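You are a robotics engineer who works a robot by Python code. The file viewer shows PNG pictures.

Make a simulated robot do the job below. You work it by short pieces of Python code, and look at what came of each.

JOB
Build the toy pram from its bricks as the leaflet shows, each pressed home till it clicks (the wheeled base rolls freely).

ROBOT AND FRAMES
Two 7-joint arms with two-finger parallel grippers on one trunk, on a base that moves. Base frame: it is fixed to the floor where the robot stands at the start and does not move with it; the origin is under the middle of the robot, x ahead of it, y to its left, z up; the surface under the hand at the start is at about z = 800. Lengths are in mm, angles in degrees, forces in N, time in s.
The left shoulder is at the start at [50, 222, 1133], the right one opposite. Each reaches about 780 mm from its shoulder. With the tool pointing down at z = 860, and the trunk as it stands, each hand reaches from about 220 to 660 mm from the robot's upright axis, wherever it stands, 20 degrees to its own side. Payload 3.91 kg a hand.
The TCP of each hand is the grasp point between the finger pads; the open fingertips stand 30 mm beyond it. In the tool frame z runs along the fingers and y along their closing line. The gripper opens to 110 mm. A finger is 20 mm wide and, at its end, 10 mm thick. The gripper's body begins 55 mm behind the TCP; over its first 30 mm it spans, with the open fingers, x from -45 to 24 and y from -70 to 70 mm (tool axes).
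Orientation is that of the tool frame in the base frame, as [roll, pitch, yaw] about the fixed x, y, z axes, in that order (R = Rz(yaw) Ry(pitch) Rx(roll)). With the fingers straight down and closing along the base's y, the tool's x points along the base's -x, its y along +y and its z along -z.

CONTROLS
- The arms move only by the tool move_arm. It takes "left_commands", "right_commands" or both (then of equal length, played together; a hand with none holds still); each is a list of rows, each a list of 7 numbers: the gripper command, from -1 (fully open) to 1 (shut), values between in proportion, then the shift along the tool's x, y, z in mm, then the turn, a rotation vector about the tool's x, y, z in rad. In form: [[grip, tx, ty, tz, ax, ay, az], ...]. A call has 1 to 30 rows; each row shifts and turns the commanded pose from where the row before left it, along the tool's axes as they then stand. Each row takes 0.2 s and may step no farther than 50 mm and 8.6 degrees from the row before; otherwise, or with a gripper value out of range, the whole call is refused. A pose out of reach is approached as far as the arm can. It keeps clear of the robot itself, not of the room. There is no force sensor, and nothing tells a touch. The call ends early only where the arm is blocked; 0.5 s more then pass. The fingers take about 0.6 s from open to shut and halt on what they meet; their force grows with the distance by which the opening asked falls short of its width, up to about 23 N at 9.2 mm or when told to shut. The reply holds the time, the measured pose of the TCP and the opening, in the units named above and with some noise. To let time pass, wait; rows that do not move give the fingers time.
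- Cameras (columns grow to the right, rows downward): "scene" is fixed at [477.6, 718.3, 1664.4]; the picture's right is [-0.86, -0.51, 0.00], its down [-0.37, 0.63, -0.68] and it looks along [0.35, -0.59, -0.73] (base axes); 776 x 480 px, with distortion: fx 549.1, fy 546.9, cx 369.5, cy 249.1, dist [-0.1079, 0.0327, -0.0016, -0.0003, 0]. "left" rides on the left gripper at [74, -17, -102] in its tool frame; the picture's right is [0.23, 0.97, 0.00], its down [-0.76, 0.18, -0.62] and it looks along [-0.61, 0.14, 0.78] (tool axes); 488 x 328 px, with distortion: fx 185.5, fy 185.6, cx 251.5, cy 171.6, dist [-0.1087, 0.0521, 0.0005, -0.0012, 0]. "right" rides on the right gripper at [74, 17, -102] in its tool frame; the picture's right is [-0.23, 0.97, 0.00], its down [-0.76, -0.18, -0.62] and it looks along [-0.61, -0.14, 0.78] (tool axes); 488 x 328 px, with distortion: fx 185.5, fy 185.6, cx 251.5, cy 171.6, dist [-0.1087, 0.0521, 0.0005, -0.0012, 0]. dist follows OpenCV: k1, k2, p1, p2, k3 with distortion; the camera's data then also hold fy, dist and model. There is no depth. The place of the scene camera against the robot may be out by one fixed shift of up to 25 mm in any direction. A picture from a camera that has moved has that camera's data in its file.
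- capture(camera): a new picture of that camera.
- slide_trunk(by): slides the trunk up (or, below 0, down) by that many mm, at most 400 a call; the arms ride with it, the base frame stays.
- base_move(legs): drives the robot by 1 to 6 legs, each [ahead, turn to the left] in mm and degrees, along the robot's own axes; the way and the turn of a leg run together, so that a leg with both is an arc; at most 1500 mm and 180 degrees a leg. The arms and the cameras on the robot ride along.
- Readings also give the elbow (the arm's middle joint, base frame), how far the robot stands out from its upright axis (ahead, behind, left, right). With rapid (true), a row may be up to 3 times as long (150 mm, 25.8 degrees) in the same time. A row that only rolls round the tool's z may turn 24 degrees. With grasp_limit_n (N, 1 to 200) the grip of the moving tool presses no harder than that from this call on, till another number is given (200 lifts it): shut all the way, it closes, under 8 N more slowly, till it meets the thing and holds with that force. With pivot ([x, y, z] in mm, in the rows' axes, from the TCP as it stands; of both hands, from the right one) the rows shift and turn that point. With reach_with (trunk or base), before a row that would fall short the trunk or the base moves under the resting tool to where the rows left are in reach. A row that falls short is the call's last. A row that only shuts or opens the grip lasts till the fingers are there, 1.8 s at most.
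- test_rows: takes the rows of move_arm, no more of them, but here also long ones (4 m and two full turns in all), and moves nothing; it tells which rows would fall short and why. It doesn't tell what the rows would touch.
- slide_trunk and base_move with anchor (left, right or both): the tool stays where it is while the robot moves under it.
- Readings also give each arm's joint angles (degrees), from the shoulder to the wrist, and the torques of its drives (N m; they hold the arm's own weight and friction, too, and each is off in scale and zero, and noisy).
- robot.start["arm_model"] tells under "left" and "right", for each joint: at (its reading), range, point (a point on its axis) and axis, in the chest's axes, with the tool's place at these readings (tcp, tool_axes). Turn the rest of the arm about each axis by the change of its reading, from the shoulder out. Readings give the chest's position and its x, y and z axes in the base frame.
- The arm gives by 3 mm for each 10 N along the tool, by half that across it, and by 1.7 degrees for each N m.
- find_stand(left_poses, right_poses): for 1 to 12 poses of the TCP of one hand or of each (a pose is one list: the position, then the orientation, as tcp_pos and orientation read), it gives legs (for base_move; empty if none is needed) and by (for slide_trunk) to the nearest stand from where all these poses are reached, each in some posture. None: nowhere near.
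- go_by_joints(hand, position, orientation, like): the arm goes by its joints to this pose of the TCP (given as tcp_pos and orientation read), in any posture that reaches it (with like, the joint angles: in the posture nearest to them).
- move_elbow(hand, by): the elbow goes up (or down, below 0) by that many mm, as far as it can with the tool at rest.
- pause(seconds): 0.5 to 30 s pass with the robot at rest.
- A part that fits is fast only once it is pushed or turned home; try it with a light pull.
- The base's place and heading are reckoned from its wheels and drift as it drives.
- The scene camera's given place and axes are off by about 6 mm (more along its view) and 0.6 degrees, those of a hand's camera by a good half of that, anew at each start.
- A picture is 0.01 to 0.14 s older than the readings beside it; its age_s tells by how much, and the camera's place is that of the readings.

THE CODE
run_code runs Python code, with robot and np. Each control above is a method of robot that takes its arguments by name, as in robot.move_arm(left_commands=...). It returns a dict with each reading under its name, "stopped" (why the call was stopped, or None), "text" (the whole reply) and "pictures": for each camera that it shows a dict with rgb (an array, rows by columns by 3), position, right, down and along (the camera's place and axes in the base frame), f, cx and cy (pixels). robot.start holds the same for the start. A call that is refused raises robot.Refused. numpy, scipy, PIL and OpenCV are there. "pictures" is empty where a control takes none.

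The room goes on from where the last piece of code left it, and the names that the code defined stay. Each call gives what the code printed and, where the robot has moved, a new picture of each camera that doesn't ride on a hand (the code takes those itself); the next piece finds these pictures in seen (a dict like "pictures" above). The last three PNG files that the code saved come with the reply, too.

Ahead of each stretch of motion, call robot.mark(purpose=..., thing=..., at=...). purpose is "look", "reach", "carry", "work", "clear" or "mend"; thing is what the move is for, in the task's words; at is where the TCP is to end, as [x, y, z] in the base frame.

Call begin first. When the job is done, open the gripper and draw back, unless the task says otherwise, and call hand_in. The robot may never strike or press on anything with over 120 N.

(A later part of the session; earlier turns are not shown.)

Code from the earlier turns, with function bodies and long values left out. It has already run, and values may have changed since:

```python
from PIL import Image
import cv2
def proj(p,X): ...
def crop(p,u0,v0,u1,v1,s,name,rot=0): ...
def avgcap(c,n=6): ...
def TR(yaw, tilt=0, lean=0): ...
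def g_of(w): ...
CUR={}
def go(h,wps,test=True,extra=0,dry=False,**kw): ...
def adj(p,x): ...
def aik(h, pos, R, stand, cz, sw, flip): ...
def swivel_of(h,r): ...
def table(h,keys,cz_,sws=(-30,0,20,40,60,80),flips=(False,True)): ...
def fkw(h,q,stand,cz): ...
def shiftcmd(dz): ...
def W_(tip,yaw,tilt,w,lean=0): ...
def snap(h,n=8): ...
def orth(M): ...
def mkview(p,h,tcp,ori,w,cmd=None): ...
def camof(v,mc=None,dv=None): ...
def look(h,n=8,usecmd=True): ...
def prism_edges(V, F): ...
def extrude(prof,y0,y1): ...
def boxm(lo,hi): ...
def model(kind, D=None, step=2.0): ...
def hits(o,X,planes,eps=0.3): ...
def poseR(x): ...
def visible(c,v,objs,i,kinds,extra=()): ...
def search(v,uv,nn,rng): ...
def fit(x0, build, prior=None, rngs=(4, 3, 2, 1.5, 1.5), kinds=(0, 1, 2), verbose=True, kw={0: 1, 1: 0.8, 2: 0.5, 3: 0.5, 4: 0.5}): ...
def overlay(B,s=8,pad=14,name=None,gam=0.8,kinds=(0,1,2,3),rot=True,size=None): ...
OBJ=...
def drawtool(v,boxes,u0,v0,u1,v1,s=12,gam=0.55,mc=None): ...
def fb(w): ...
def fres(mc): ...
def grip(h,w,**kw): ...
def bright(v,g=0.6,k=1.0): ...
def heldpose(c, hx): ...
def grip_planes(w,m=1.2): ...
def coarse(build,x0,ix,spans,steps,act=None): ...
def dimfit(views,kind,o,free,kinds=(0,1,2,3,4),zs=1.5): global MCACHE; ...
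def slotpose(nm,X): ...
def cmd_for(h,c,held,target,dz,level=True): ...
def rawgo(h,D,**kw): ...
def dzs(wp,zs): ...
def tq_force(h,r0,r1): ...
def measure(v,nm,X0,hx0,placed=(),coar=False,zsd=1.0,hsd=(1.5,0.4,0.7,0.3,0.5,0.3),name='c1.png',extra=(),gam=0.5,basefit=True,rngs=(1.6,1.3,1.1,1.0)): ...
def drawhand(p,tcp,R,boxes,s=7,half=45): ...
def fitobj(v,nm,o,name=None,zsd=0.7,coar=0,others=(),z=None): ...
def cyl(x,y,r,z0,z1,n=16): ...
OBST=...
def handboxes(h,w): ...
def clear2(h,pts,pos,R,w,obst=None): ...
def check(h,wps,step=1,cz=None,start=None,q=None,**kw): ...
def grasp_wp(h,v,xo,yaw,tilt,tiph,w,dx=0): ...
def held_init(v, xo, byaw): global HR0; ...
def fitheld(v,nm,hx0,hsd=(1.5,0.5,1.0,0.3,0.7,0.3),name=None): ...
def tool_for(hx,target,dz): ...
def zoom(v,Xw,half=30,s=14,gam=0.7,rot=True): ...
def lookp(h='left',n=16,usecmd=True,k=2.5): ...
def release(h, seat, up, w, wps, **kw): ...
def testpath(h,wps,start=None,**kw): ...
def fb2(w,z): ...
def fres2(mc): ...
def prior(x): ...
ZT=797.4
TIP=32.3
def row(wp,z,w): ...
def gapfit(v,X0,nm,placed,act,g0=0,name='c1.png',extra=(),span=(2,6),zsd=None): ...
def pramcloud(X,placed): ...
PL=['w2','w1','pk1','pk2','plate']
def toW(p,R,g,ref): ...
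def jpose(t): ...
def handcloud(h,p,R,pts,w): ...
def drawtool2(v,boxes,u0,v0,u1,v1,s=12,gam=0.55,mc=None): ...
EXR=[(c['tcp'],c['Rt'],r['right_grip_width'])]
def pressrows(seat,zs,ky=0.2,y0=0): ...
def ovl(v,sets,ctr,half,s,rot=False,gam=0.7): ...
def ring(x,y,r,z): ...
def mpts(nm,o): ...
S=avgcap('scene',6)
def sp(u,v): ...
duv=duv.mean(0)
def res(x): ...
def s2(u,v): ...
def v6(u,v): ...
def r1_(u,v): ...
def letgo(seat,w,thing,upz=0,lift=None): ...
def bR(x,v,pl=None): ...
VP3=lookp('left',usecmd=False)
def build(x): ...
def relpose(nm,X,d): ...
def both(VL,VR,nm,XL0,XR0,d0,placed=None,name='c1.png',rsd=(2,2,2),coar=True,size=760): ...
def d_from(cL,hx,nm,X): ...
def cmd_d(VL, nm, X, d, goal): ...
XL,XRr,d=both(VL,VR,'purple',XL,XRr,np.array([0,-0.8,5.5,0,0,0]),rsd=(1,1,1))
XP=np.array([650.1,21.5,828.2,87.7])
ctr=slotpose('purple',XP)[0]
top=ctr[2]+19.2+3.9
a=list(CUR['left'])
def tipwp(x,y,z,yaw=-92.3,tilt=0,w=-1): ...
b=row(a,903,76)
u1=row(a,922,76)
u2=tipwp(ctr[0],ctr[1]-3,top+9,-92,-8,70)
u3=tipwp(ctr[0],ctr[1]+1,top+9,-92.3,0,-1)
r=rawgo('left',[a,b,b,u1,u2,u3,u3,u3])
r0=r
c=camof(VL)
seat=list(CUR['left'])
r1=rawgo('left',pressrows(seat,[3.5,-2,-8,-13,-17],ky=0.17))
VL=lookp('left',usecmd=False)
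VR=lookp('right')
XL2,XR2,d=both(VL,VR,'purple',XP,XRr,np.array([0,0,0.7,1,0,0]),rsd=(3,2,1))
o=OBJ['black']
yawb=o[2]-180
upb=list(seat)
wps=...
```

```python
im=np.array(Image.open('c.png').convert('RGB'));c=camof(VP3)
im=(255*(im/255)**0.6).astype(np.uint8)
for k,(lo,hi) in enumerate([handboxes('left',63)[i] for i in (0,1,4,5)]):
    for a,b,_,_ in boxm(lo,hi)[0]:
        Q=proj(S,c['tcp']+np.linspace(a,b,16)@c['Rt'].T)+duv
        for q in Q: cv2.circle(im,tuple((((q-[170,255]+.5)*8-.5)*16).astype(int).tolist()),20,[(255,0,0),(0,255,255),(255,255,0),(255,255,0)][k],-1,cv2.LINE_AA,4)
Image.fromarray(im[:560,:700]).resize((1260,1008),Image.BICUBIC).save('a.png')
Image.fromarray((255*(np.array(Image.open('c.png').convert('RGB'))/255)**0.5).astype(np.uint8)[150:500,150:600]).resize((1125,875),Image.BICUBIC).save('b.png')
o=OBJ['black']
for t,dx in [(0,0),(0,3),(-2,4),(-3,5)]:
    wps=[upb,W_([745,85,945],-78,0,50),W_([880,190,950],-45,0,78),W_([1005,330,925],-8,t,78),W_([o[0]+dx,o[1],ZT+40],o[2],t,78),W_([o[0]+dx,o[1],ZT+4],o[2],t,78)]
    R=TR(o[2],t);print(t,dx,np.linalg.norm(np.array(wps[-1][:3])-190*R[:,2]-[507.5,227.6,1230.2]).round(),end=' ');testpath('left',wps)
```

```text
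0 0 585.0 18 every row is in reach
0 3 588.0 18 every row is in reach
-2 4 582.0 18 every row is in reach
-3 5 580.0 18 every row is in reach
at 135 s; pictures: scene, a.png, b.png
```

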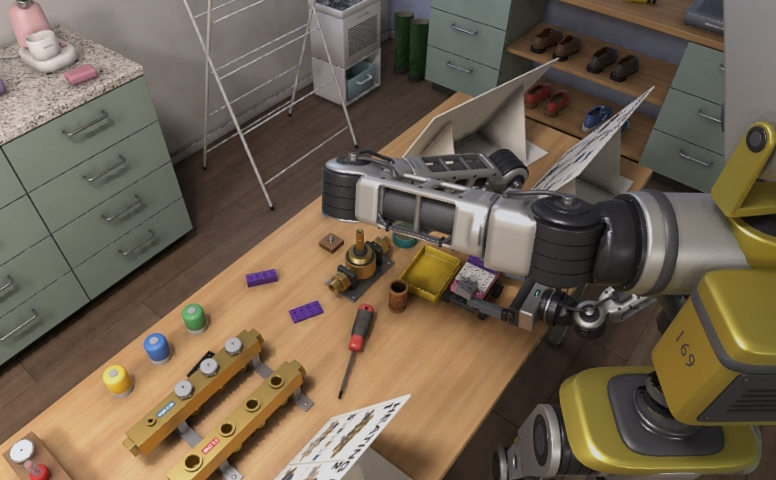

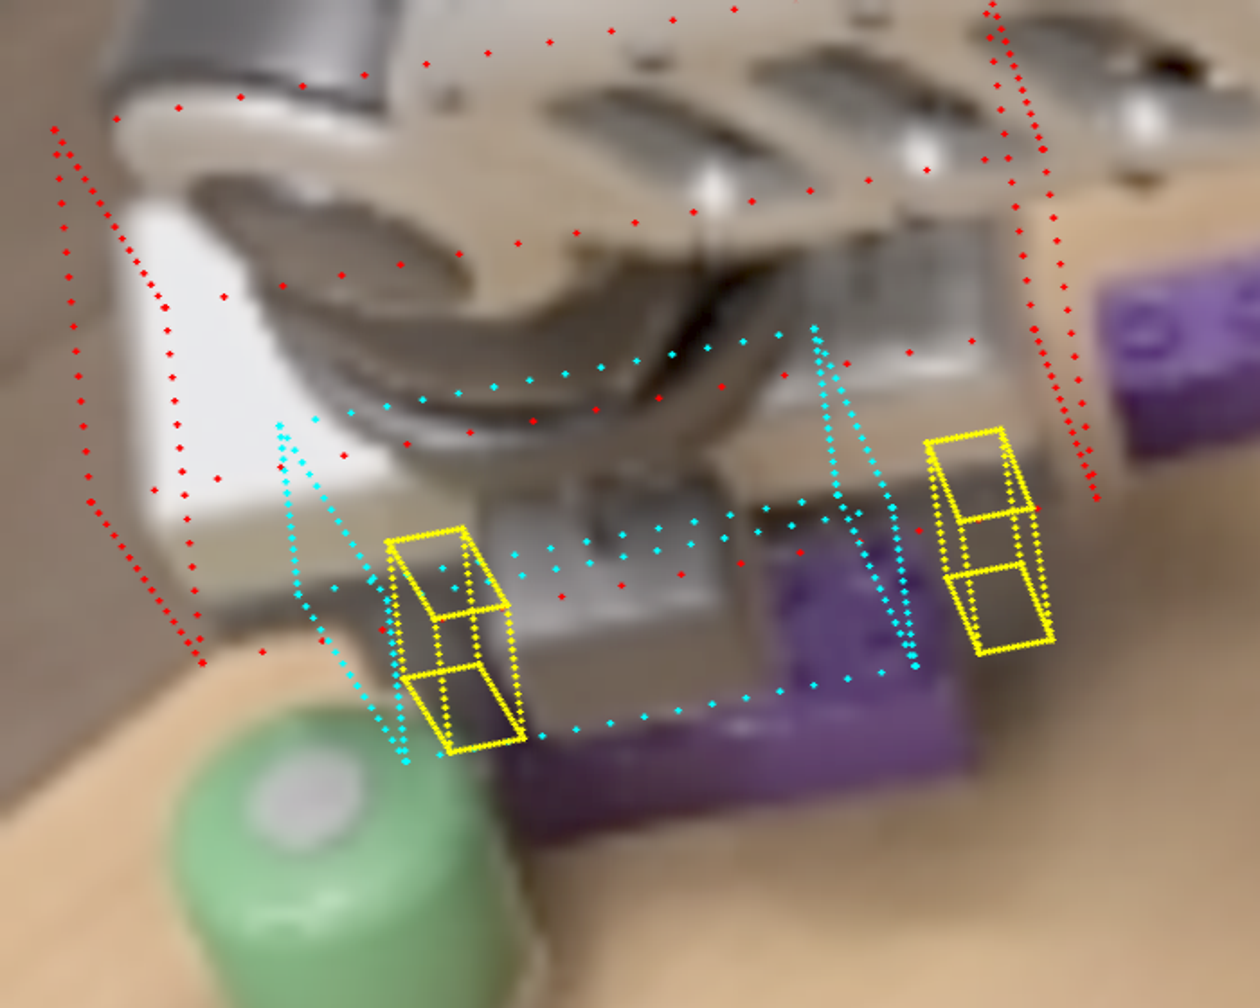

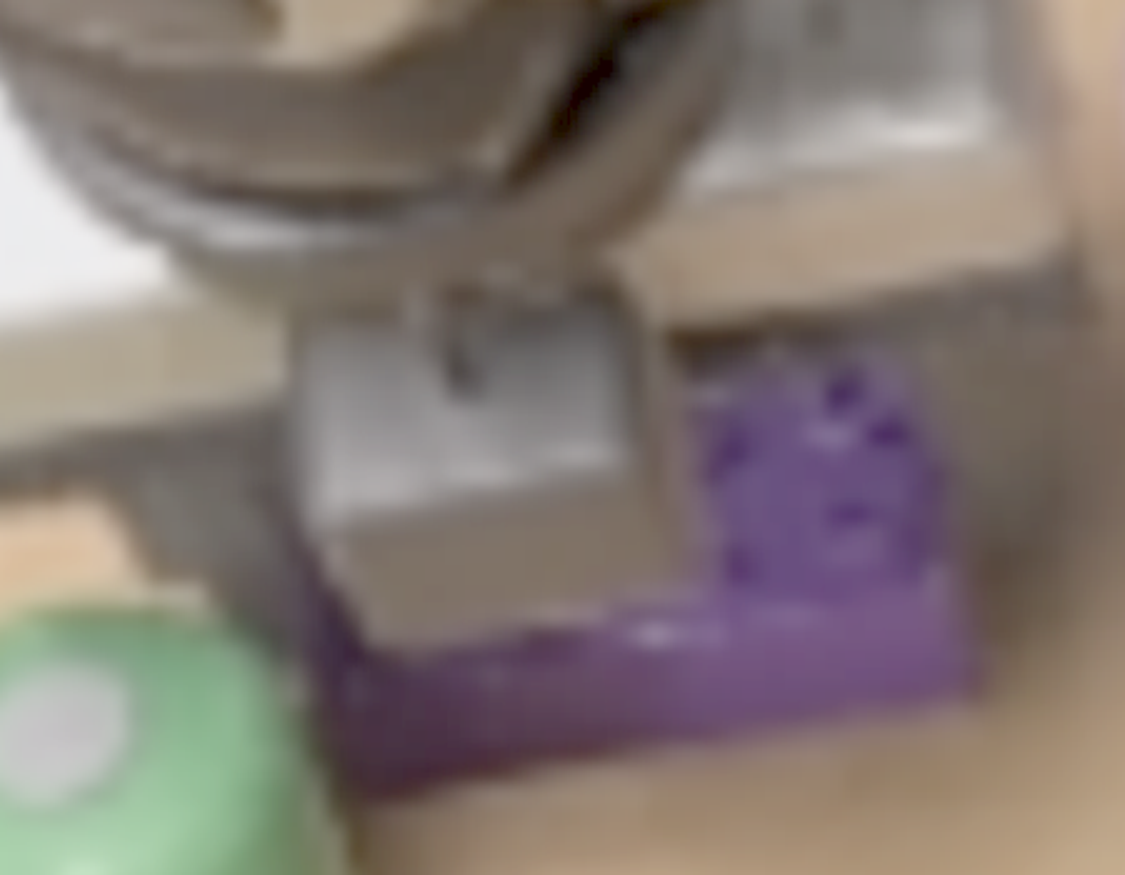

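```python
def handboxes(h,w):
    sy=-17 if h=='left' else 17
    return [([-25,-57,-112],[25,57,-55]),([-46,-16,-100],[-24,16,-62]),([58,sy-19,-128],[97,sy+19,-92]),([30,sy-10,-145],[70,sy+10,-110]),
      ([-10,w/2,0],[10,w/2+10,30]),([-10,-w/2-10,0],[10,-w/2,30]),([-11,w/2,-58],[11,w/2+16,5]),([-11,-w/2-16,-58],[11,-w/2,5])]
o=OBJ['black'];tipb=np.array([o[0]+3.5,o[1]-3,ZT+4])
wps=[upb,W_([745,85,945],-76,0,50),W_([880,190,948],-45,-2,82),W_([1000,330,915],-12,-2,82),W_(tipb+[0,-8,46],o[2],-2,82),W_(tipb+[0,0,30],o[2],-2,82)]
q=check('left',wps+[W_(tipb,o[2],-2,82)],1,start=seat)
testpath('left',wps+[W_(tipb,o[2],-2,82)])
```

```text
[650.  -8. 944. -92.   0.] [  74.   63.  -93.  128. -107.   80.   34.] e 0.0 elb [ 800.  233. 1188.] [('PRAM', 23), ('RH', 46)]
[675.  18. 964. -88.   0.] [  76.   72.  -92.  130. -104.   81.   31.] e 0.0 elb [ 798.  274. 1203.] [('PRAM', 43), ('RH', 77)]
[706.  48. 971. -83.   0.] [  76.   81.  -91.  131. -102.   80.   28.] e 0.0 elb [ 789.  319. 1214.] [('PRAM', 52), ('RH', 85)]
[737.  78. 975. -78.   0.] [  76.   89.  -91.  130. -100.   79.   24.] e 0.0 elb [ 774.  358. 1225.] [('PRAM', 66), ('dirty', 85)]
[770. 106. 976. -71.  -0.] [ 76.  96. -91. 126. -98.  77.  21.] e 0.0 elb [ 758.  387. 1233.] [('tap', 70), ('dirty', 86)]
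[805. 132. 977. -63.  -1.] [ 76. 101. -92. 122. -96.  75.  19.] e 0.0 elb [ 744.  407. 1239.] [('tap', 62), ('dirty', 87)]
[838. 156. 978. -55.  -2.] [ 77. 104. -92. 116. -94.  74.  18.] e 0.0 elb [ 734.  420. 1242.] [('tap', 75), ('dirty', 89)]
[870. 182. 978. -47.  -2.] [ 77. 106. -92. 110. -92.  73.  17.] e 0.0 elb [ 727.  428. 1244.] [('tap', 65), ('dirty', 104)]
[902. 212. 977. -39.  -2.] [ 77. 107. -93. 103. -90.  72.  16.] e 0.0 elb [ 723.  433. 1245.] [('tap', 77), ('manif', 112)]
[934. 241. 972. -32.  -2.] [ 77. 107. -94.  94. -88.  71.  15.] e 0.0 elb [ 724.  431. 1244.] [('manif', 85), ('tap', 89)]
[963. 272. 964. -24.  -2.] [ 77. 105. -96.  84. -85.  70.  13.] e 0.0 elb [ 728.  427. 1242.] [('manif', 64), ('tap', 110)]
[988. 306. 954. -17.  -2.] [ 77. 104. -99.  74. -81.  68.  12.] e 0.0 elb [ 734.  420. 1239.] [('manif', 58), ('green', 94)]
[1003.  344.  939.   -9.   -2.] [  77.  102. -104.   65.  -76.   65.   10.] e 0.0 elb [ 737.  416. 1236.] [('manif', 46), ('green', 78)]
[1010.  381.  918.   -2.   -2.] [  77.  100. -112.   56.  -67.   61.    8.] e 0.0 elb [ 744.  408. 1232.] [('manif', 38), ('blue', 67)]
[1015.  415.  890.    3.   -2.] [  73.   94. -125.   45.  -48.   56.   -0.] e 0.0 elb [ 758.  387. 1222.] [('manif', 31), ('green', 41)]
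[1015.  434.  853.    3.   -2.] [  48.   84. -126.   31.  -14.   54.  -15.] e 0.0 elb [ 773.  352. 1190.] [('manif', 16), ('green', 37)]
[1015.  434.  831.    3.   -2.] [  35.   77. -123.   22.   -3.   56.  -19.] e 0.0 elb [ 772.  340. 1158.] [('manif', 4), ('green', 37)]
17 every row is in reach
at 135 s; pictures: scene
```

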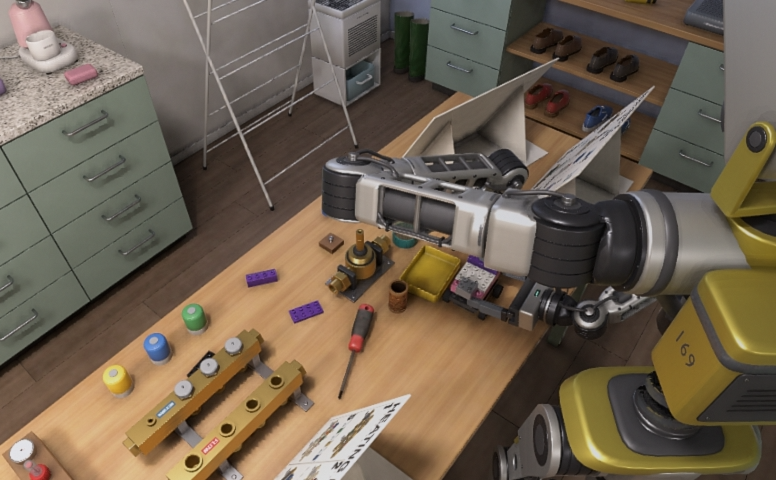

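```python
robot.mark(purpose='reach',thing='black 1x4 plate',at=[float(x) for x in W_(tipb,o[2],-2,82)[:3]])
r=go('left',[seat]+wps)
print(r['left_tcp_pos'],r['left_orientation'],r['left_joint angles'],r['chest position'],r['right_tcp_pos'],r['right_grip_width'],np.round(CUR['left'],1))
VB=lookp('left');VR=lookp('right')
xo=fitobj(VB,'black',OBJ['black'],'a.png',coar=4)
xg=gapfit(VR,XRr,'purple',PL[:-1],['plate','pk1','pk2','grey'],name=None,span=(1,1))
Image.fromarray(cv2.resize((255*(VB['rgbf']/255)**0.7).astype(np.uint8)[::-1,::-1],None,fx=2.2,fy=2.2,interpolation=cv2.INTER_CUBIC)).save('b.png')
crop(avgcap('scene',6),130,290,280,420,7,'c.png')
```

```text
[1016.4, 430.3, 867.2] [-179.8, -2.1, 3.2] [67.0, 88.8, -135.8, 37.4, -26.0, 53.0, -10.2] [290.2, 159.3, 1228.0] [612.3, 22.1, 860.0] 95.1 [1015.2  433.7  861.4    3.2   -2.     0.    -0.5]
coarse [(3448, [1014.8, 435.8, 1.2]), (3266, [1014.8, 435.8, 3.2]), (3128, [1014.8, 436.8, 1.2])]
fit n 206 mad 0.45
black [1014.61  435.67  796.47    1.78] [0.28 0.17 0.58 0.37]
coarse [(14881, [650.3, 20.3, 0.0]), (14276, [650.3, 21.3, 0.0]), (13740, [650.3, 20.3, -1.5])]
fit n 1045 mad 0.43
pram [650.61  20.94 830.08  87.48] gap -0.35 [0.12 0.05 0.08 0.1  0.1 ]
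at 139 s; pictures: scene, a.png, b.png, c.png
```

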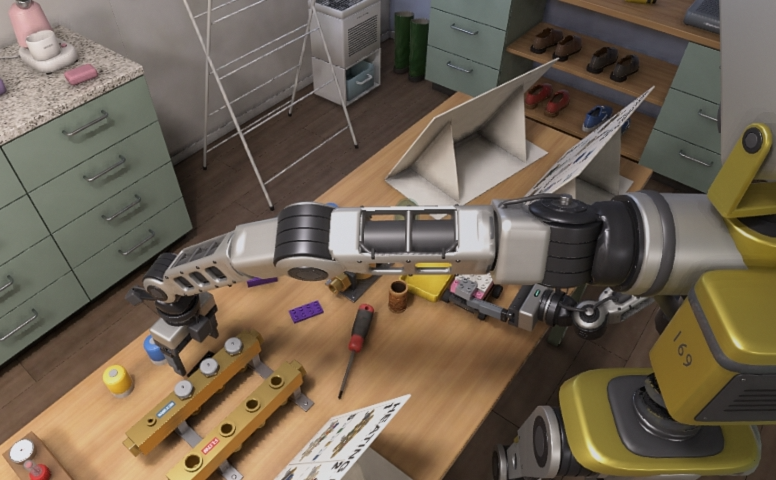

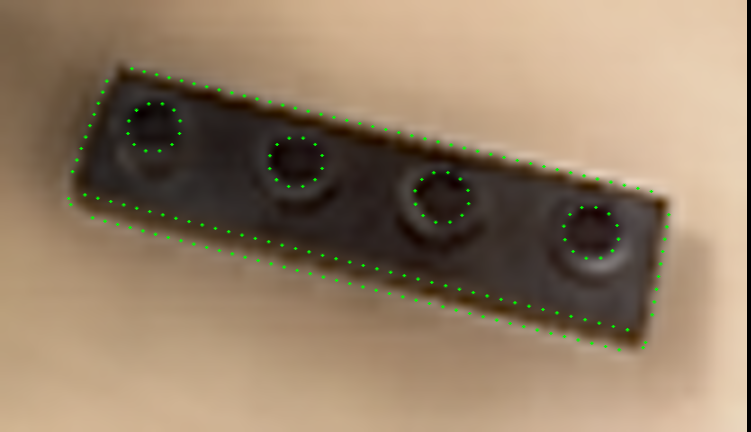

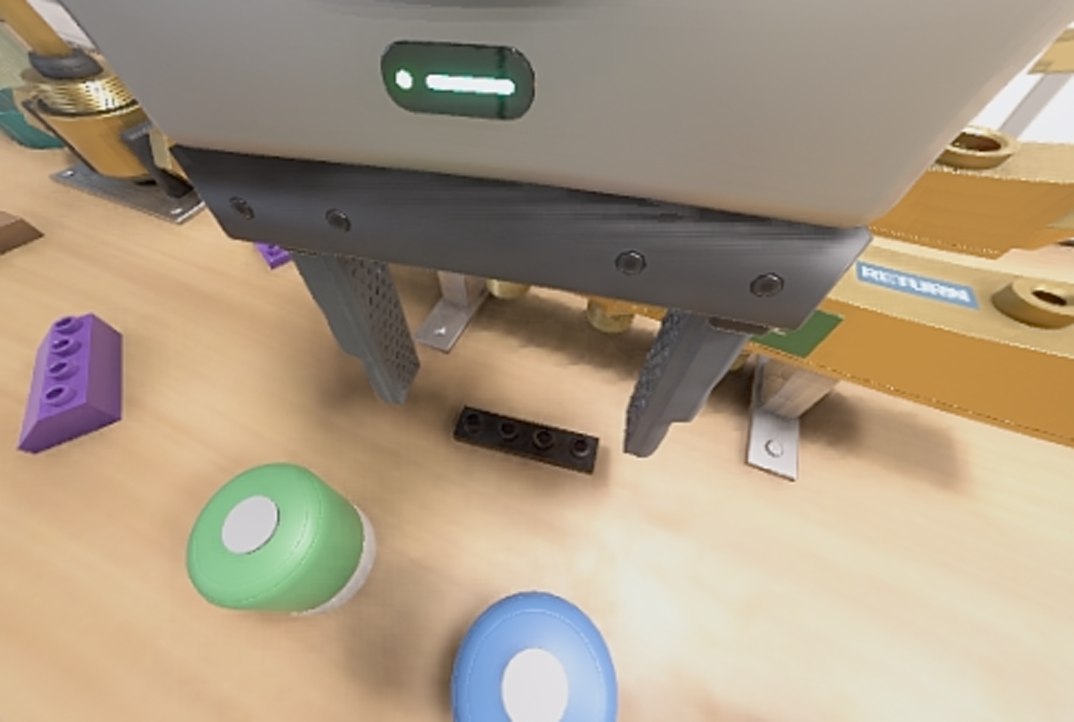

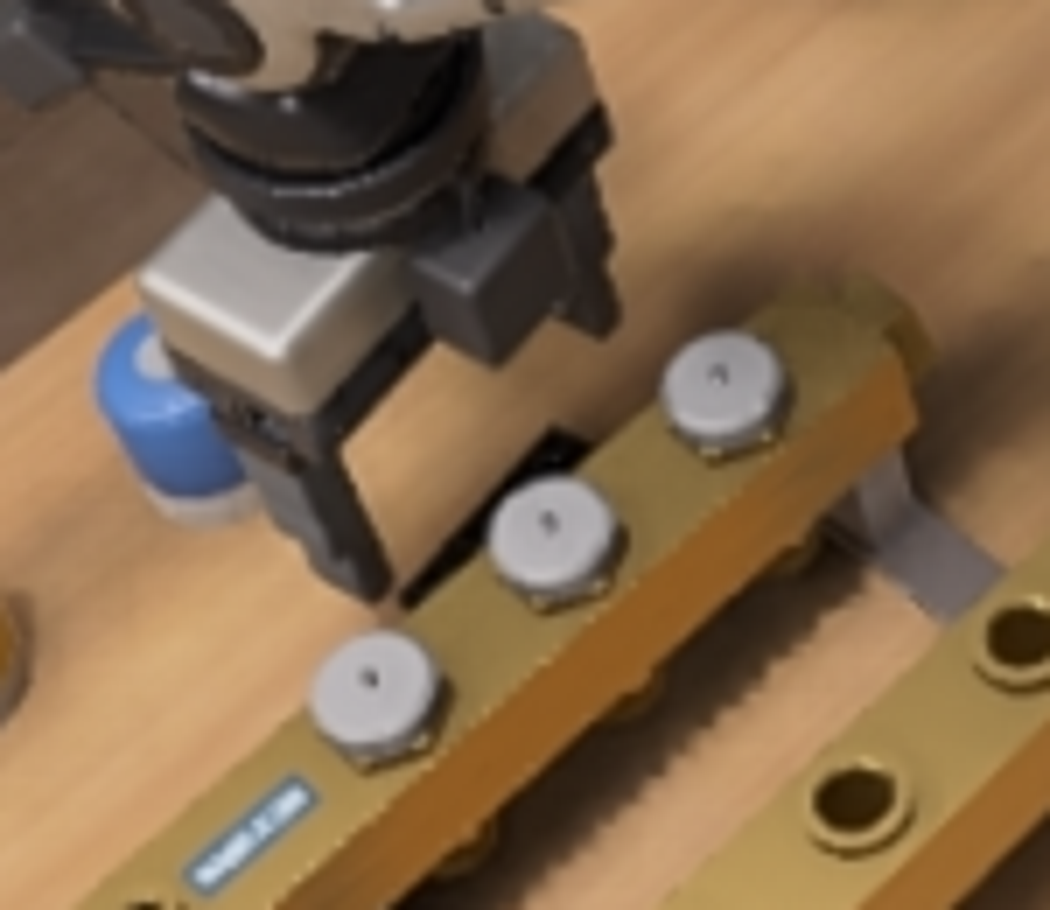

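```python
print(VB['raw'][0])
ps=[robot.capture(camera='left') for i in range(6)]
print(ps[0].keys())
print(np.array([p['left_tcp_pos'] for p in ps]) if 'left_tcp_pos' in ps[0] else '')
VB=lookp('left',usecmd=False);print(VB['raw'][0])
xo=fitobj(VB,'black',[xo[0],xo[1],xo[3]],None,coar=2,zsd=2)
c=camof(VB);print('tip rel plate',c['tcp']+TIP*c['Rt'][:,2]-xo[:3])
# the lump's corner against the knob, seen by the scene camera
im=np.array(Image.open('c.png').convert('RGB'))
def dr(Q,col):
    for q in proj(S,Q)+duv: cv2.circle(im,tuple((((q-[130,290]+.5)*7-.5)*16).astype(int).tolist()),20,col,-1,cv2.LINE_AA,4)
for k,(lo,hi) in enumerate([handboxes('left',82)[i] for i in (1,4,5)]):
    for a,b,_,_ in boxm(lo,hi)[0]: dr(c['tcp']+np.linspace(a,b,16)@c['Rt'].T,[(0,255,255),(255,255,0),(255,255,0)][k])
dr(ring(948.5,457.5,15,896),(255,0,0))
Image.fromarray(im).save('a.png')
```

```text
[[1016.67  431.63  867.44]
 [1016.4   430.3   867.2 ]
 [1015.21  433.75  861.38]]
dict_keys(['stopped', 'text', 'taken', 'pictures'])

[[1016.67  431.63  867.44]
 [1016.4   430.3   867.2 ]]
coarse [(3634, [1014.6, 434.7, 1.8]), (3329, [1014.6, 435.7, 1.8]), (3178, [1014.6, 434.7, 3.8])]
fit n 209 mad 0.33
black [1014.19  434.68  796.47    1.69] [0.33 0.15 0.73 0.34]
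tip rel plate [ 3.54 -3.56 38.57]
at 139 s; pictures: a.png
```

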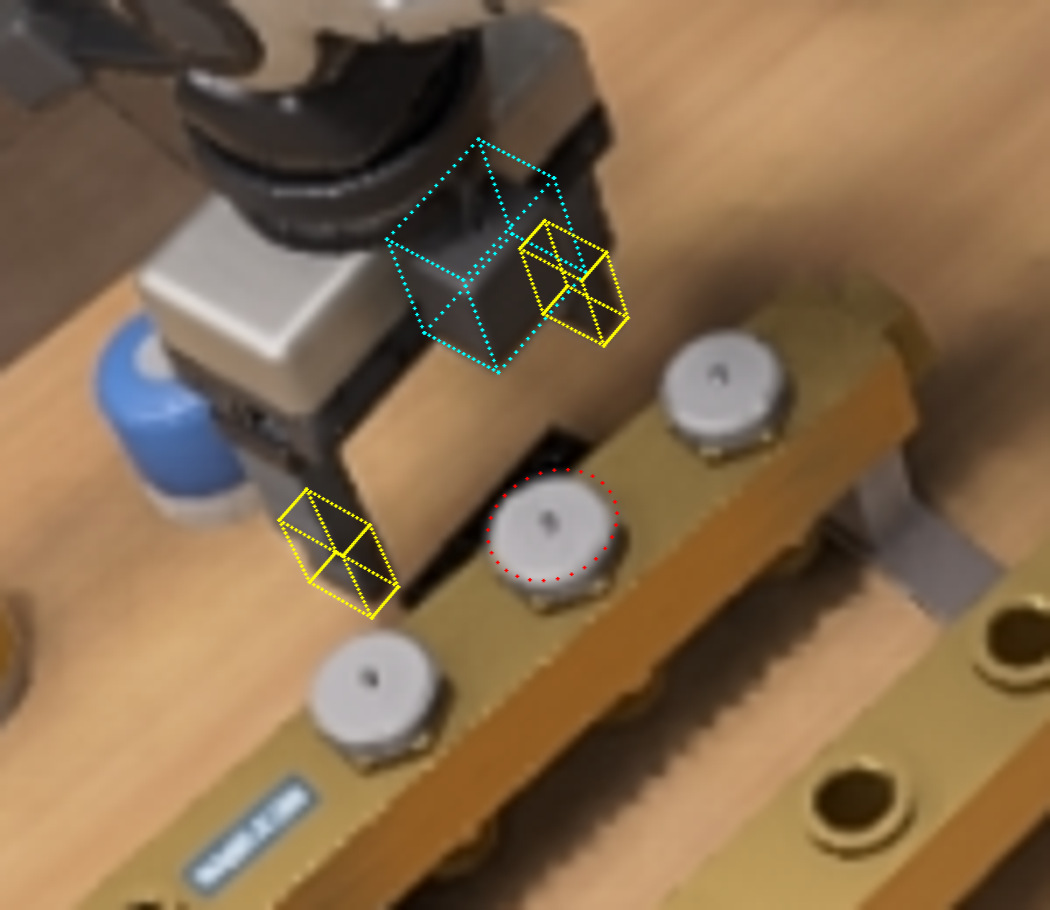

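```python
gw=tipwp(xo[0]+2.6,xo[1]-2,xo[2]+4.5,1.7,-2,82);print(np.round(gw,1))
robot.mark(purpose='reach',thing='black 1x4 plate',at=[float(x) for x in gw[:3]])
r=go('left',[gw],vmax=12)
print(r['left_tcp_pos'],r['left_orientation'],r['left_joint angles'],r['chest position'],r['right_tcp_pos'],r['left_joint torques'])
VB2=lookp('left',usecmd=False);print(VB2['raw'][0])
xo2=fitobj(VB2,'black',[xo[0],xo[1],xo[3]],'a.png',coar=3,z=xo[2],zsd=1.5)
c=camof(VB2);print('tip rel plate',c['tcp']+TIP*c['Rt'][:,2]-xo2[:3])
crop(avgcap('scene',6),130,290,280,420,7,'c.png')
```

```text
[1015.7  432.6  833.3    1.7   -2.     0.    -0.5]
[1016.6, 431.0, 836.9] [-179.7, -2.4, 1.9] [50.5, 80.8, -137.5, 29.7, -3.7, 52.2, -19.1] [290.2, 159.4, 1228.0] [612.2, 22.1, 860.0] [2.55, 11.47, 0.25, -4.04, 0.0, -0.08, 0.08]
[[1016.86  432.11  837.28]
 [1016.6   431.    836.9 ]]
coarse [(2973, [1014.2, 434.7, 1.7]), (2739, [1014.2, 433.7, 1.7]), (2597, [1013.2, 434.7, 1.7])]
fit n 215 mad 0.36
black [1013.77  434.51  796.2     1.44] [0.33 0.16 0.61 0.3 ]
tip rel plate [ 4.3  -2.7   8.62]
at 141 s; pictures: scene, a.png, c.png
```

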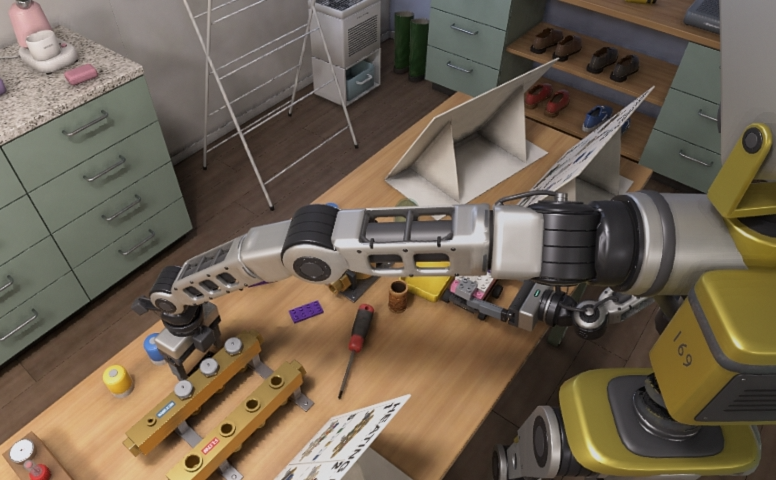

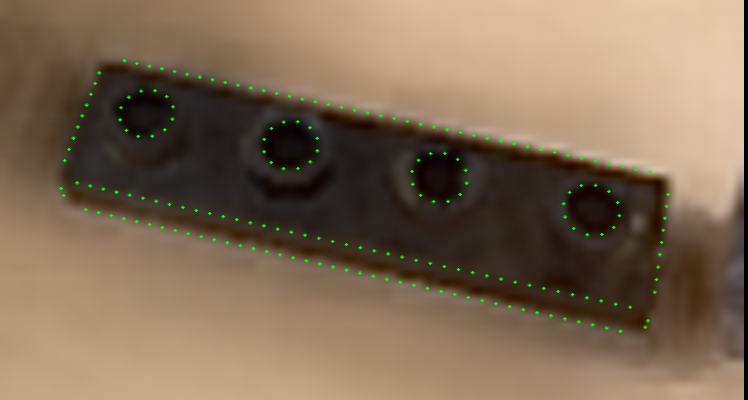

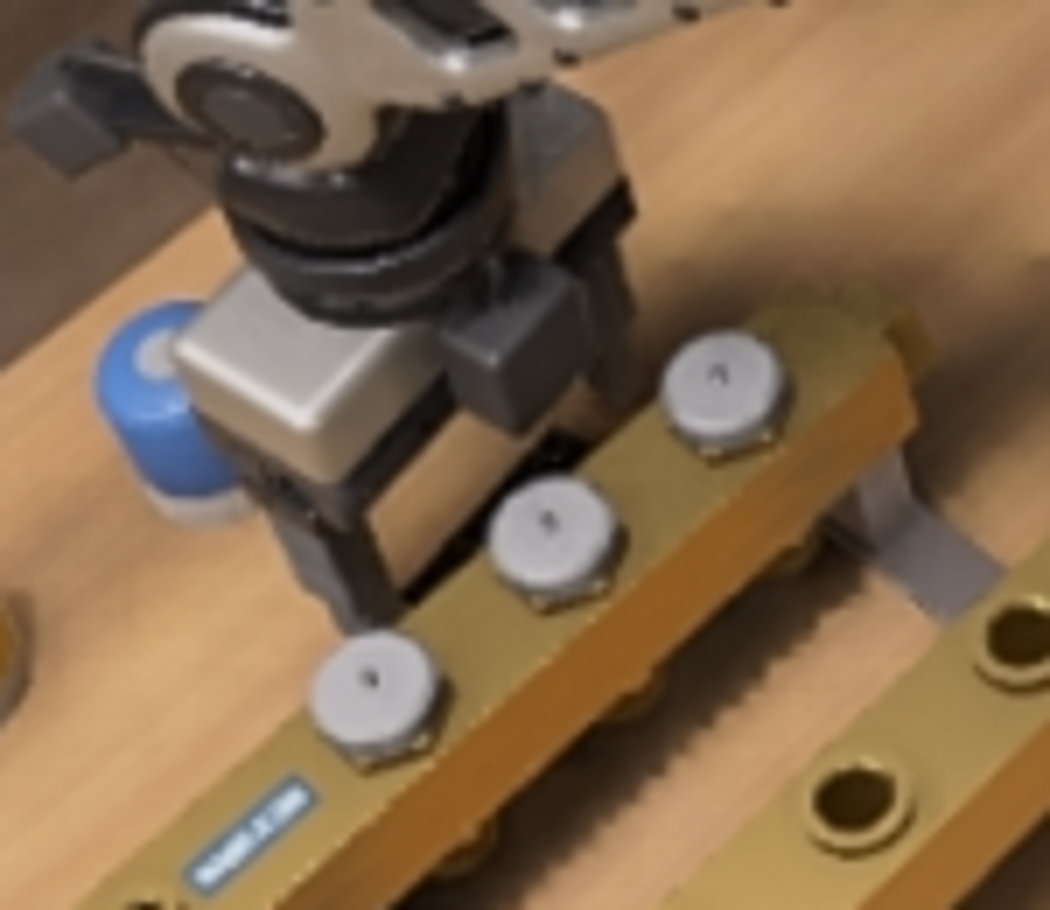

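```python
a=list(CUR['left']);a[0]-=2.4;a[1]+=0.5;a[2]-=5.2
r=rawgo('left',[a,a]);print(r['chest position'],r['left_joint angles'])
VB2=lookp('left',usecmd=False);print(VB2['raw'][0])
xo2=fitobj(VB2,'black',[xo2[0],xo2[1],xo2[3]],'a.png',coar=3,z=xo[2],zsd=1.5)
c=camof(VB2);print('tip rel plate',c['tcp']+TIP*c['Rt'][:,2]-xo2[:3])
```

```text
cmd [1013.3  433.1  828.1    1.7   -2.     0. ] meas [1013.3, 431.9, 831.6] [-179.6, -2.3, 1.9] w 82.5 tq [2.38, 10.79, 0.23, -4.24, 0.06, -0.11, -0.01]
[290.2, 159.4, 1228.0] [49.5, 80.7, -137.2, 30.4, -2.8, 51.3, -19.5]
[[1013.62  432.59  832.25]
 [1013.3   431.9   831.6 ]]
coarse [(2790, [1013.8, 434.5, 1.4]), (2545, [1013.8, 435.5, 1.4]), (2313, [1013.8, 434.5, -0.6])]
fit n 221 mad 0.35
black [1013.48  434.62  795.2     1.61] [0.34 0.18 0.66 0.26]
tip rel plate [ 1.28 -2.08  4.45]
at 142 s; pictures: scene, a.png
```

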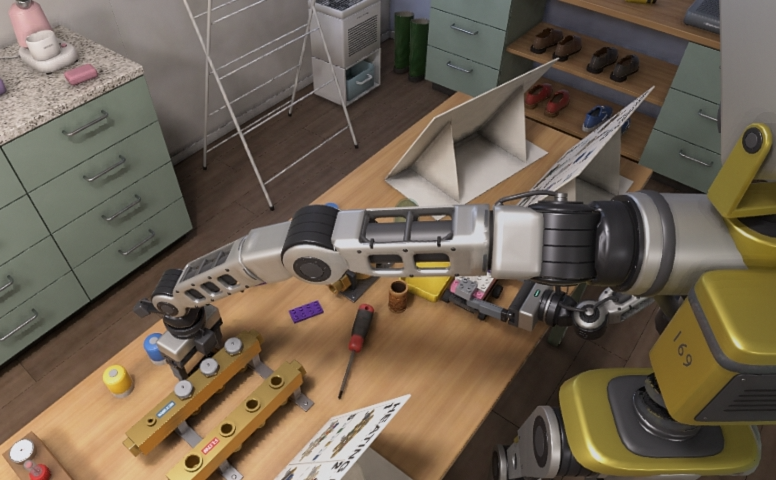

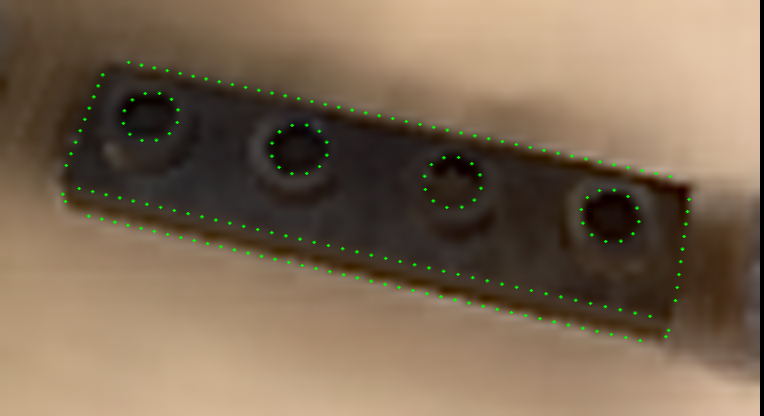

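```python
a=list(CUR['left']);a[1]+=1.0;a[2]-=1.9
ra=rawgo('left',[a])
r=grip('left',-1);print(r['left_grip_width'],r['left_tcp_pos'],r['left_orientation'],r['left_joint torques'])
VB3=lookp('left',usecmd=False)
xo3=fitobj(VB3,'black',[xo2[0],xo2[1]-1,xo2[3]],None,coar=3,z=796.5,zsd=1.0)
hx0=held_init(VB3,xo3,xo3[3]);hxb=fitheld(VB3,'black',hx0,hsd=(1.5,1,0.7,0.7,0.7,0.7),name='a.png')
c=camof(VB3);print('tip rel plate',c['tcp']+TIP*c['Rt'][:,2]-xo3[:3])
hov=tool_for(hxb,slotpose('black',XP),13);print(np.round(hov,1))
cur=list(CUR['left'])
wps=[row(cur,cur[2]+35,-1),W_([1005,340,915],-10,-2,-1),W_([880,195,948],-42,-2,-1),W_([755,118,935],-78,-2,-1),W_([690,86,912],-89,-2,-1),hov]
q=check('left',wps,1);testpath('left',wps)
```

```text
cmd [1013.3  434.1  826.2    1.7   -2.     0. ] meas [1015.4, 432.4, 830.5] [-179.6, -2.5, 1.8] w 82.2 tq [2.36, 10.41, 0.6, -4.67, 0.08, -0.03, 0.03]
63.0 [1012.3, 433.6, 831.4] [-179.9, -2.5, 1.8] [2.12, 11.34, 0.15, -4.39, 0.02, -0.1, 0.05]
coarse [(2587, [1012.5, 431.6, 1.6]), (2489, [1012.5, 432.6, 1.6]), (2396, [1012.5, 430.6, 1.6])]
fit n 186 mad 0.27
black [1011.84  431.94  795.63    1.74] [0.39 0.37 0.76 0.24]
fit n 187 mad 0.25
held [-2.85  0.68 35.68  0.02  0.36  0.05] [0.36 0.35 0.59 0.61 0.59 0.38] from [-2.73  0.3  35.41  0.    0.    0.  ]
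tip rel plate [2.57 0.87 3.23]
[653.   75.9 936.3 -92.2  -2.1  -0.    1. ]
[1013.  434.  847.    2.   -2.] [  55.   84. -136.   33.  -11.   52.  -18.] e 0.0 elb [ 777.  351. 1191.] [('manif', 10), ('green', 49)]
[1013.  424.  887.    1.   -2.] [  60.   95. -116.   45.  -43.   55.   -5.] e 0.0 elb [ 760.  386. 1224.] [('manif', 32), ('green', 50)]
[1010.  393.  916.   -3.   -2.] [  60.  100. -103.   55.  -59.   58.    3.] e 0.0 elb [ 748.  403. 1241.] [('manif', 39), ('green', 61)]
[1006.  357.  938.   -8.   -2.] [ 60. 102. -94.  64. -68.  62.   8.] e 0.0 elb [ 743.  410. 1249.] [('manif', 48), ('green', 76)]
[997. 319. 953. -14.  -2.] [ 61. 104. -89.  71. -74.  64.  11.] e 0.0 elb [ 740.  413. 1253.] [('manif', 58), ('green', 96)]
[974. 284. 963. -20.  -2.] [ 61. 106. -86.  81. -79.  66.  14.] e 0.0 elb [ 734.  419. 1259.] [('manif', 67), ('green', 128)]
[945. 254. 970. -27.  -2.] [ 61. 107. -84.  91. -82.  66.  16.] e 0.0 elb [ 729.  425. 1264.] [('manif', 90), ('tap', 115)]
[915. 225. 975. -33.  -2.] [ 61. 108. -82. 100. -85.  67.  18.] e 0.0 elb [ 726.  427. 1266.] [('tap', 94), ('manif', 116)]
[883. 199. 978. -41.  -2.] [ 61. 108. -81. 108. -88.  68.  19.] e 0.0 elb [ 725.  427. 1267.] [('tap', 84), ('screw', 131)]
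[856. 178. 977. -49.  -2.] [ 61. 108. -80. 114. -90.  68.  19.] e 0.0 elb [ 728.  425. 1265.] [('tap', 74), ('dirty', 110)]
[832. 162. 976. -56.  -2.] [ 61. 107. -80. 119. -92.  68.  17.] e 0.0 elb [ 731.  422. 1263.] [('tap', 77), ('dirty', 94)]
[807. 148. 973. -64.  -2.] [ 60. 105. -80. 123. -95.  69.  16.] e 0.0 elb [ 736.  417. 1260.] [('tap', 74), ('dirty', 84)]
[780. 133. 969. -72.  -2.] [ 60. 103. -80. 128. -97.  69.  15.] e 0.0 elb [ 743.  409. 1255.] [('dirty', 79), ('tap', 81)]
[747. 115. 963. -80.  -2.] [  59.   99.  -80.  133. -101.   70.   16.] e 0.0 elb [ 754.  395. 1245.] [('dirty', 73), ('PRAM', 74)]
[712.  96. 949. -86.  -2.] [  58.   93.  -81.  136. -107.   71.   20.] e 0.0 elb [ 769.  372. 1228.] [('PRAM', 37), ('dirty', 60)]
[673.  81. 939. -91.  -2.] [  57.   86.  -82.  140. -113.   74.   26.] e 0.0 elb [ 781.  344. 1207.] [('PRAM', 18), ('RH', 44)]
[653.  76. 936. -92.  -2.] [  56.   82.  -83.  142. -115.   76.   30.] e 0.0 elb [ 786.  330. 1196.] [('PRAM', 15), ('RH', 37)]
17 every row is in reach
at 143 s; pictures: scene, a.png
```

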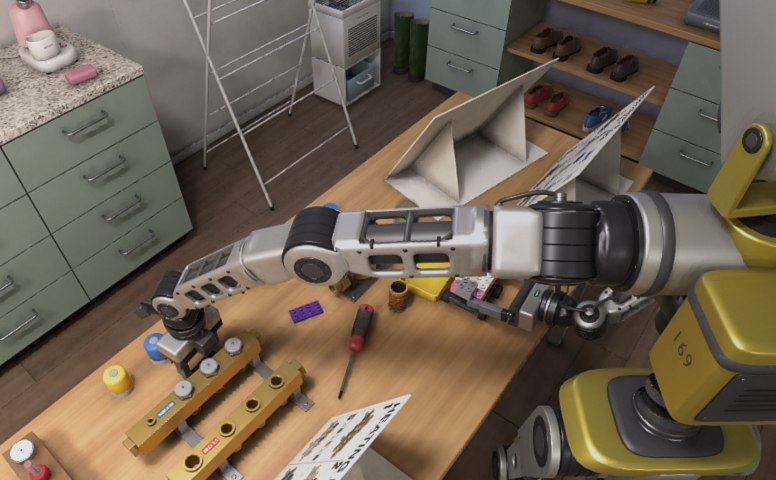

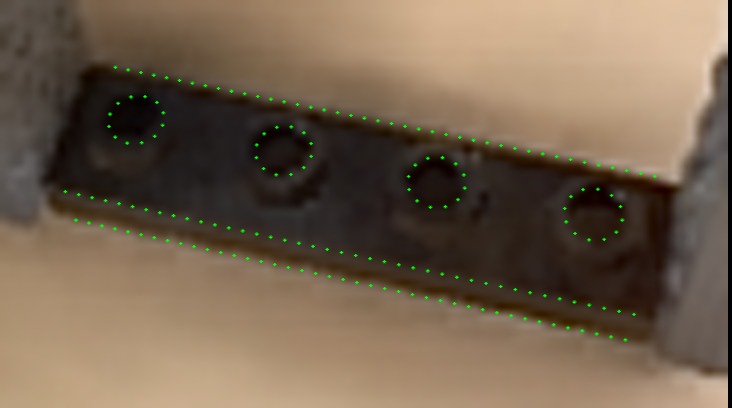

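```python
robot.mark(purpose='carry',thing='black 1x4 plate',at=[float(x) for x in hov[:3]])
wps=[row(cur,cur[2]+35,-1),W_([1005,340,915],-10,-2,-1),W_([880,195,948],-42,-2,-1),W_([755,116,937],-78,-2,-1),W_([690,85,916],-89,-2,-1),row(hov,hov[2]+1,-1)]
r=go('left',wps);print(r['left_tcp_pos'],r['left_orientation'],r['left_grip_width'],r['left_joint angles'],r['right_tcp_pos'],r['chest position'],np.round(CUR['left'],1))
VL=lookp('left');VR=lookp('right');print(VL['raw'][0])
X,hx,cL=measure(VL,'black',XP,hxb,placed=PL,coar=3,basefit=False,extra=EXR,name=None,hsd=(1.5,0.7,0.7,.7,.7,.7))
d0=d_from(cL,hx,'black',X);print(d0)
XL,XRr,d=both(VL,VR,'black',X,XRr,d0,rsd=(1,1,1))
```

```text
[653.2, 73.7, 935.8] [-179.8, -2.0, -92.1] 63.0 [53.0, 81.3, -79.7, 141.5, -115.5, 76.6, 30.4] [612.4, 22.2, 859.9] [290.2, 160.1, 1229.6] [653.   75.9 937.3 -92.2  -2.1  -0.    1. ]
[[654.1   73.17 937.06]
 [653.2   73.7  935.8 ]
 [652.98  75.91 937.26]]
coarse [(10394, [649.9, 22.0, 87.7]), (10386, [650.6, 22.0, 87.7]), (8300, [649.9, 22.7, 87.7])]
fit n 977 mad 0.33
pram [650.29  22.08 827.78  87.38] [0.06 0.05 0.2  0.08] held [-2.94  0.83 35.71  0.02  0.51  0.07] [0.36 0.27 0.58 0.6  0.59 0.38]
[-0.11 -2.07 13.84 -0.09 -0.13  0.38]
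coarse [(14542, [650.4, 22.2]), (13054, [649.7, 22.2]), (10824, [650.4, 21.5])]
coarse [(10259, [651.0, 21.0, 829.7]), (10058, [650.3, 21.0, 830.4]), (9917, [651.7, 21.0, 829.7])]
fit n 2019 mad 0.42
L [650.29  22.08 827.76  87.39] R [651.1   20.99 829.7   87.25] 
offset [-0.23 -1.93 13.57 -0.23 -0.12  0.4 ] [0.29 0.24 0.33 0.72 0.73 0.44]
at 147 s; pictures: scene, c1.png
```

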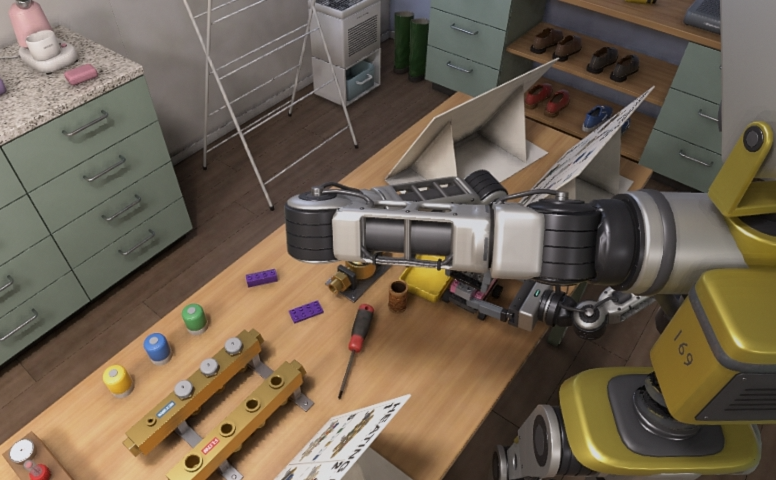

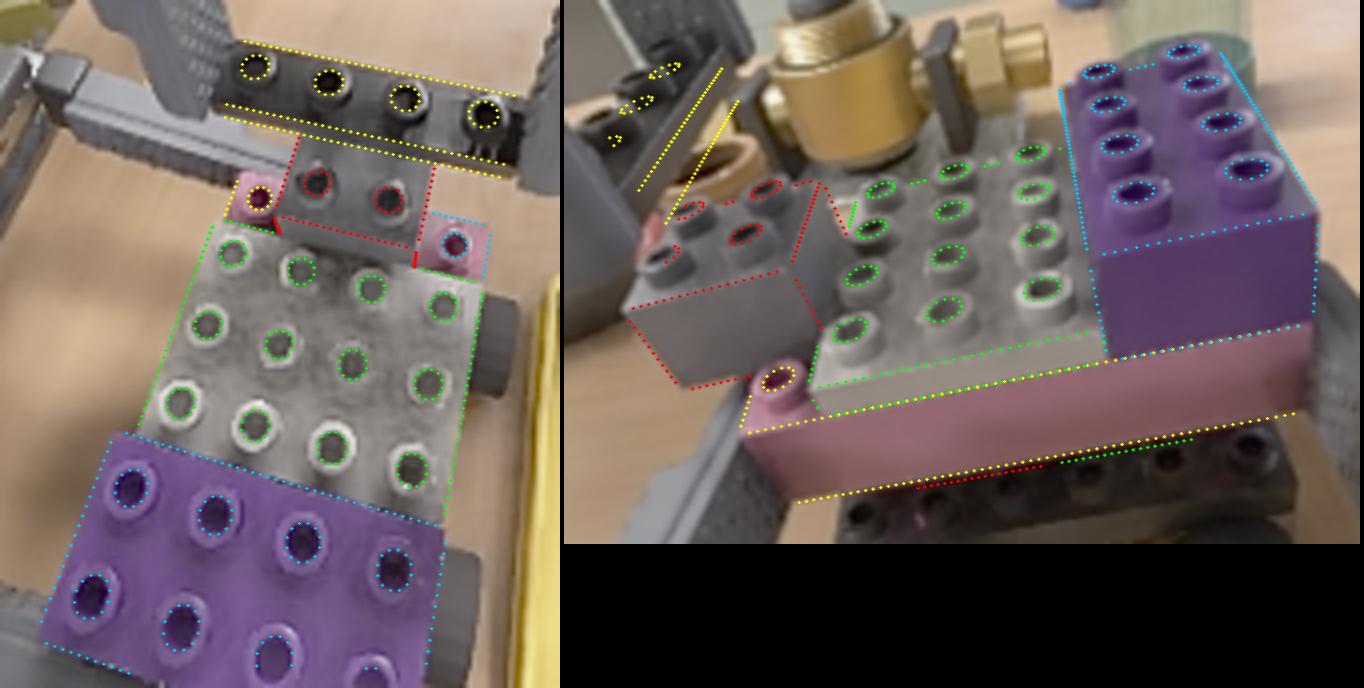

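```python
dd=np.array([-0.2,-1.95,13.7,0,0,0.4])
wp=cmd_d(VL,'black',XL,dd,[0,-0.5,5.4]);print(np.round(wp,2))
robot.mark(purpose='carry',thing='black 1x4 plate',at=[float(x) for x in wp[:3]])
r0=rawgo('left',dzs(wp,[3,0]))
VL=lookp('left');VR=lookp('right')
XL,XRr,d=both(VL,VR,'black',XL,XRr,np.array([0,0,5.4,0,0,0]),rsd=(1,1,1))
X,hx,cL=measure(VL,'black',XL,hx,placed=PL,basefit=False,extra=EXR,name=None,hsd=(1.5,0.7,0.7,.7,.7,.7));print(d_from(cL,hx,'black',X))
```

```text
brick minus slot [-0.2  -1.45 13.7 ] rot needed [ 0.   0.  -0.4]
[653.17  77.36 928.96 -92.65  -2.14  -0.02   1.  ]
cmd [653.2  77.4 929.  -92.6  -2.1  -0. ] meas [652.8, 75.4, 930.3] [-179.8, -1.9, -92.7] w 63.0 tq [4.48, 4.0, 4.08, 2.06, -0.02, -0.05, 0.01]
coarse [(13276, [650.4, 22.2]), (12952, [650.4, 22.9]), (12445, [649.7, 22.2])]
coarse [(10104, [650.4, 21.0, 830.4]), (10029, [651.1, 21.0, 829.7]), (9766, [651.8, 21.0, 829.7])]
fit n 1999 mad 0.41
L [650.18  22.33 827.97  87.54] R [650.9   20.97 829.98  87.  ] 
offset [ 0.29 -0.89  7.25 -0.75  0.41  0.01] [0.24 0.19 0.21 0.64 0.46 0.38]
fit n 949 mad 0.32
pram [650.19  22.33 828.06  87.55] [0.05 0.06 0.21 0.09] held [-2.98  0.86 35.76  0.02  0.74  0.02] [0.36 0.27 0.59 0.6  0.6  0.38]
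[ 0.33 -0.47  6.41 -0.25 -0.12 -0.26]
at 148 s; pictures: scene, c1.png
```

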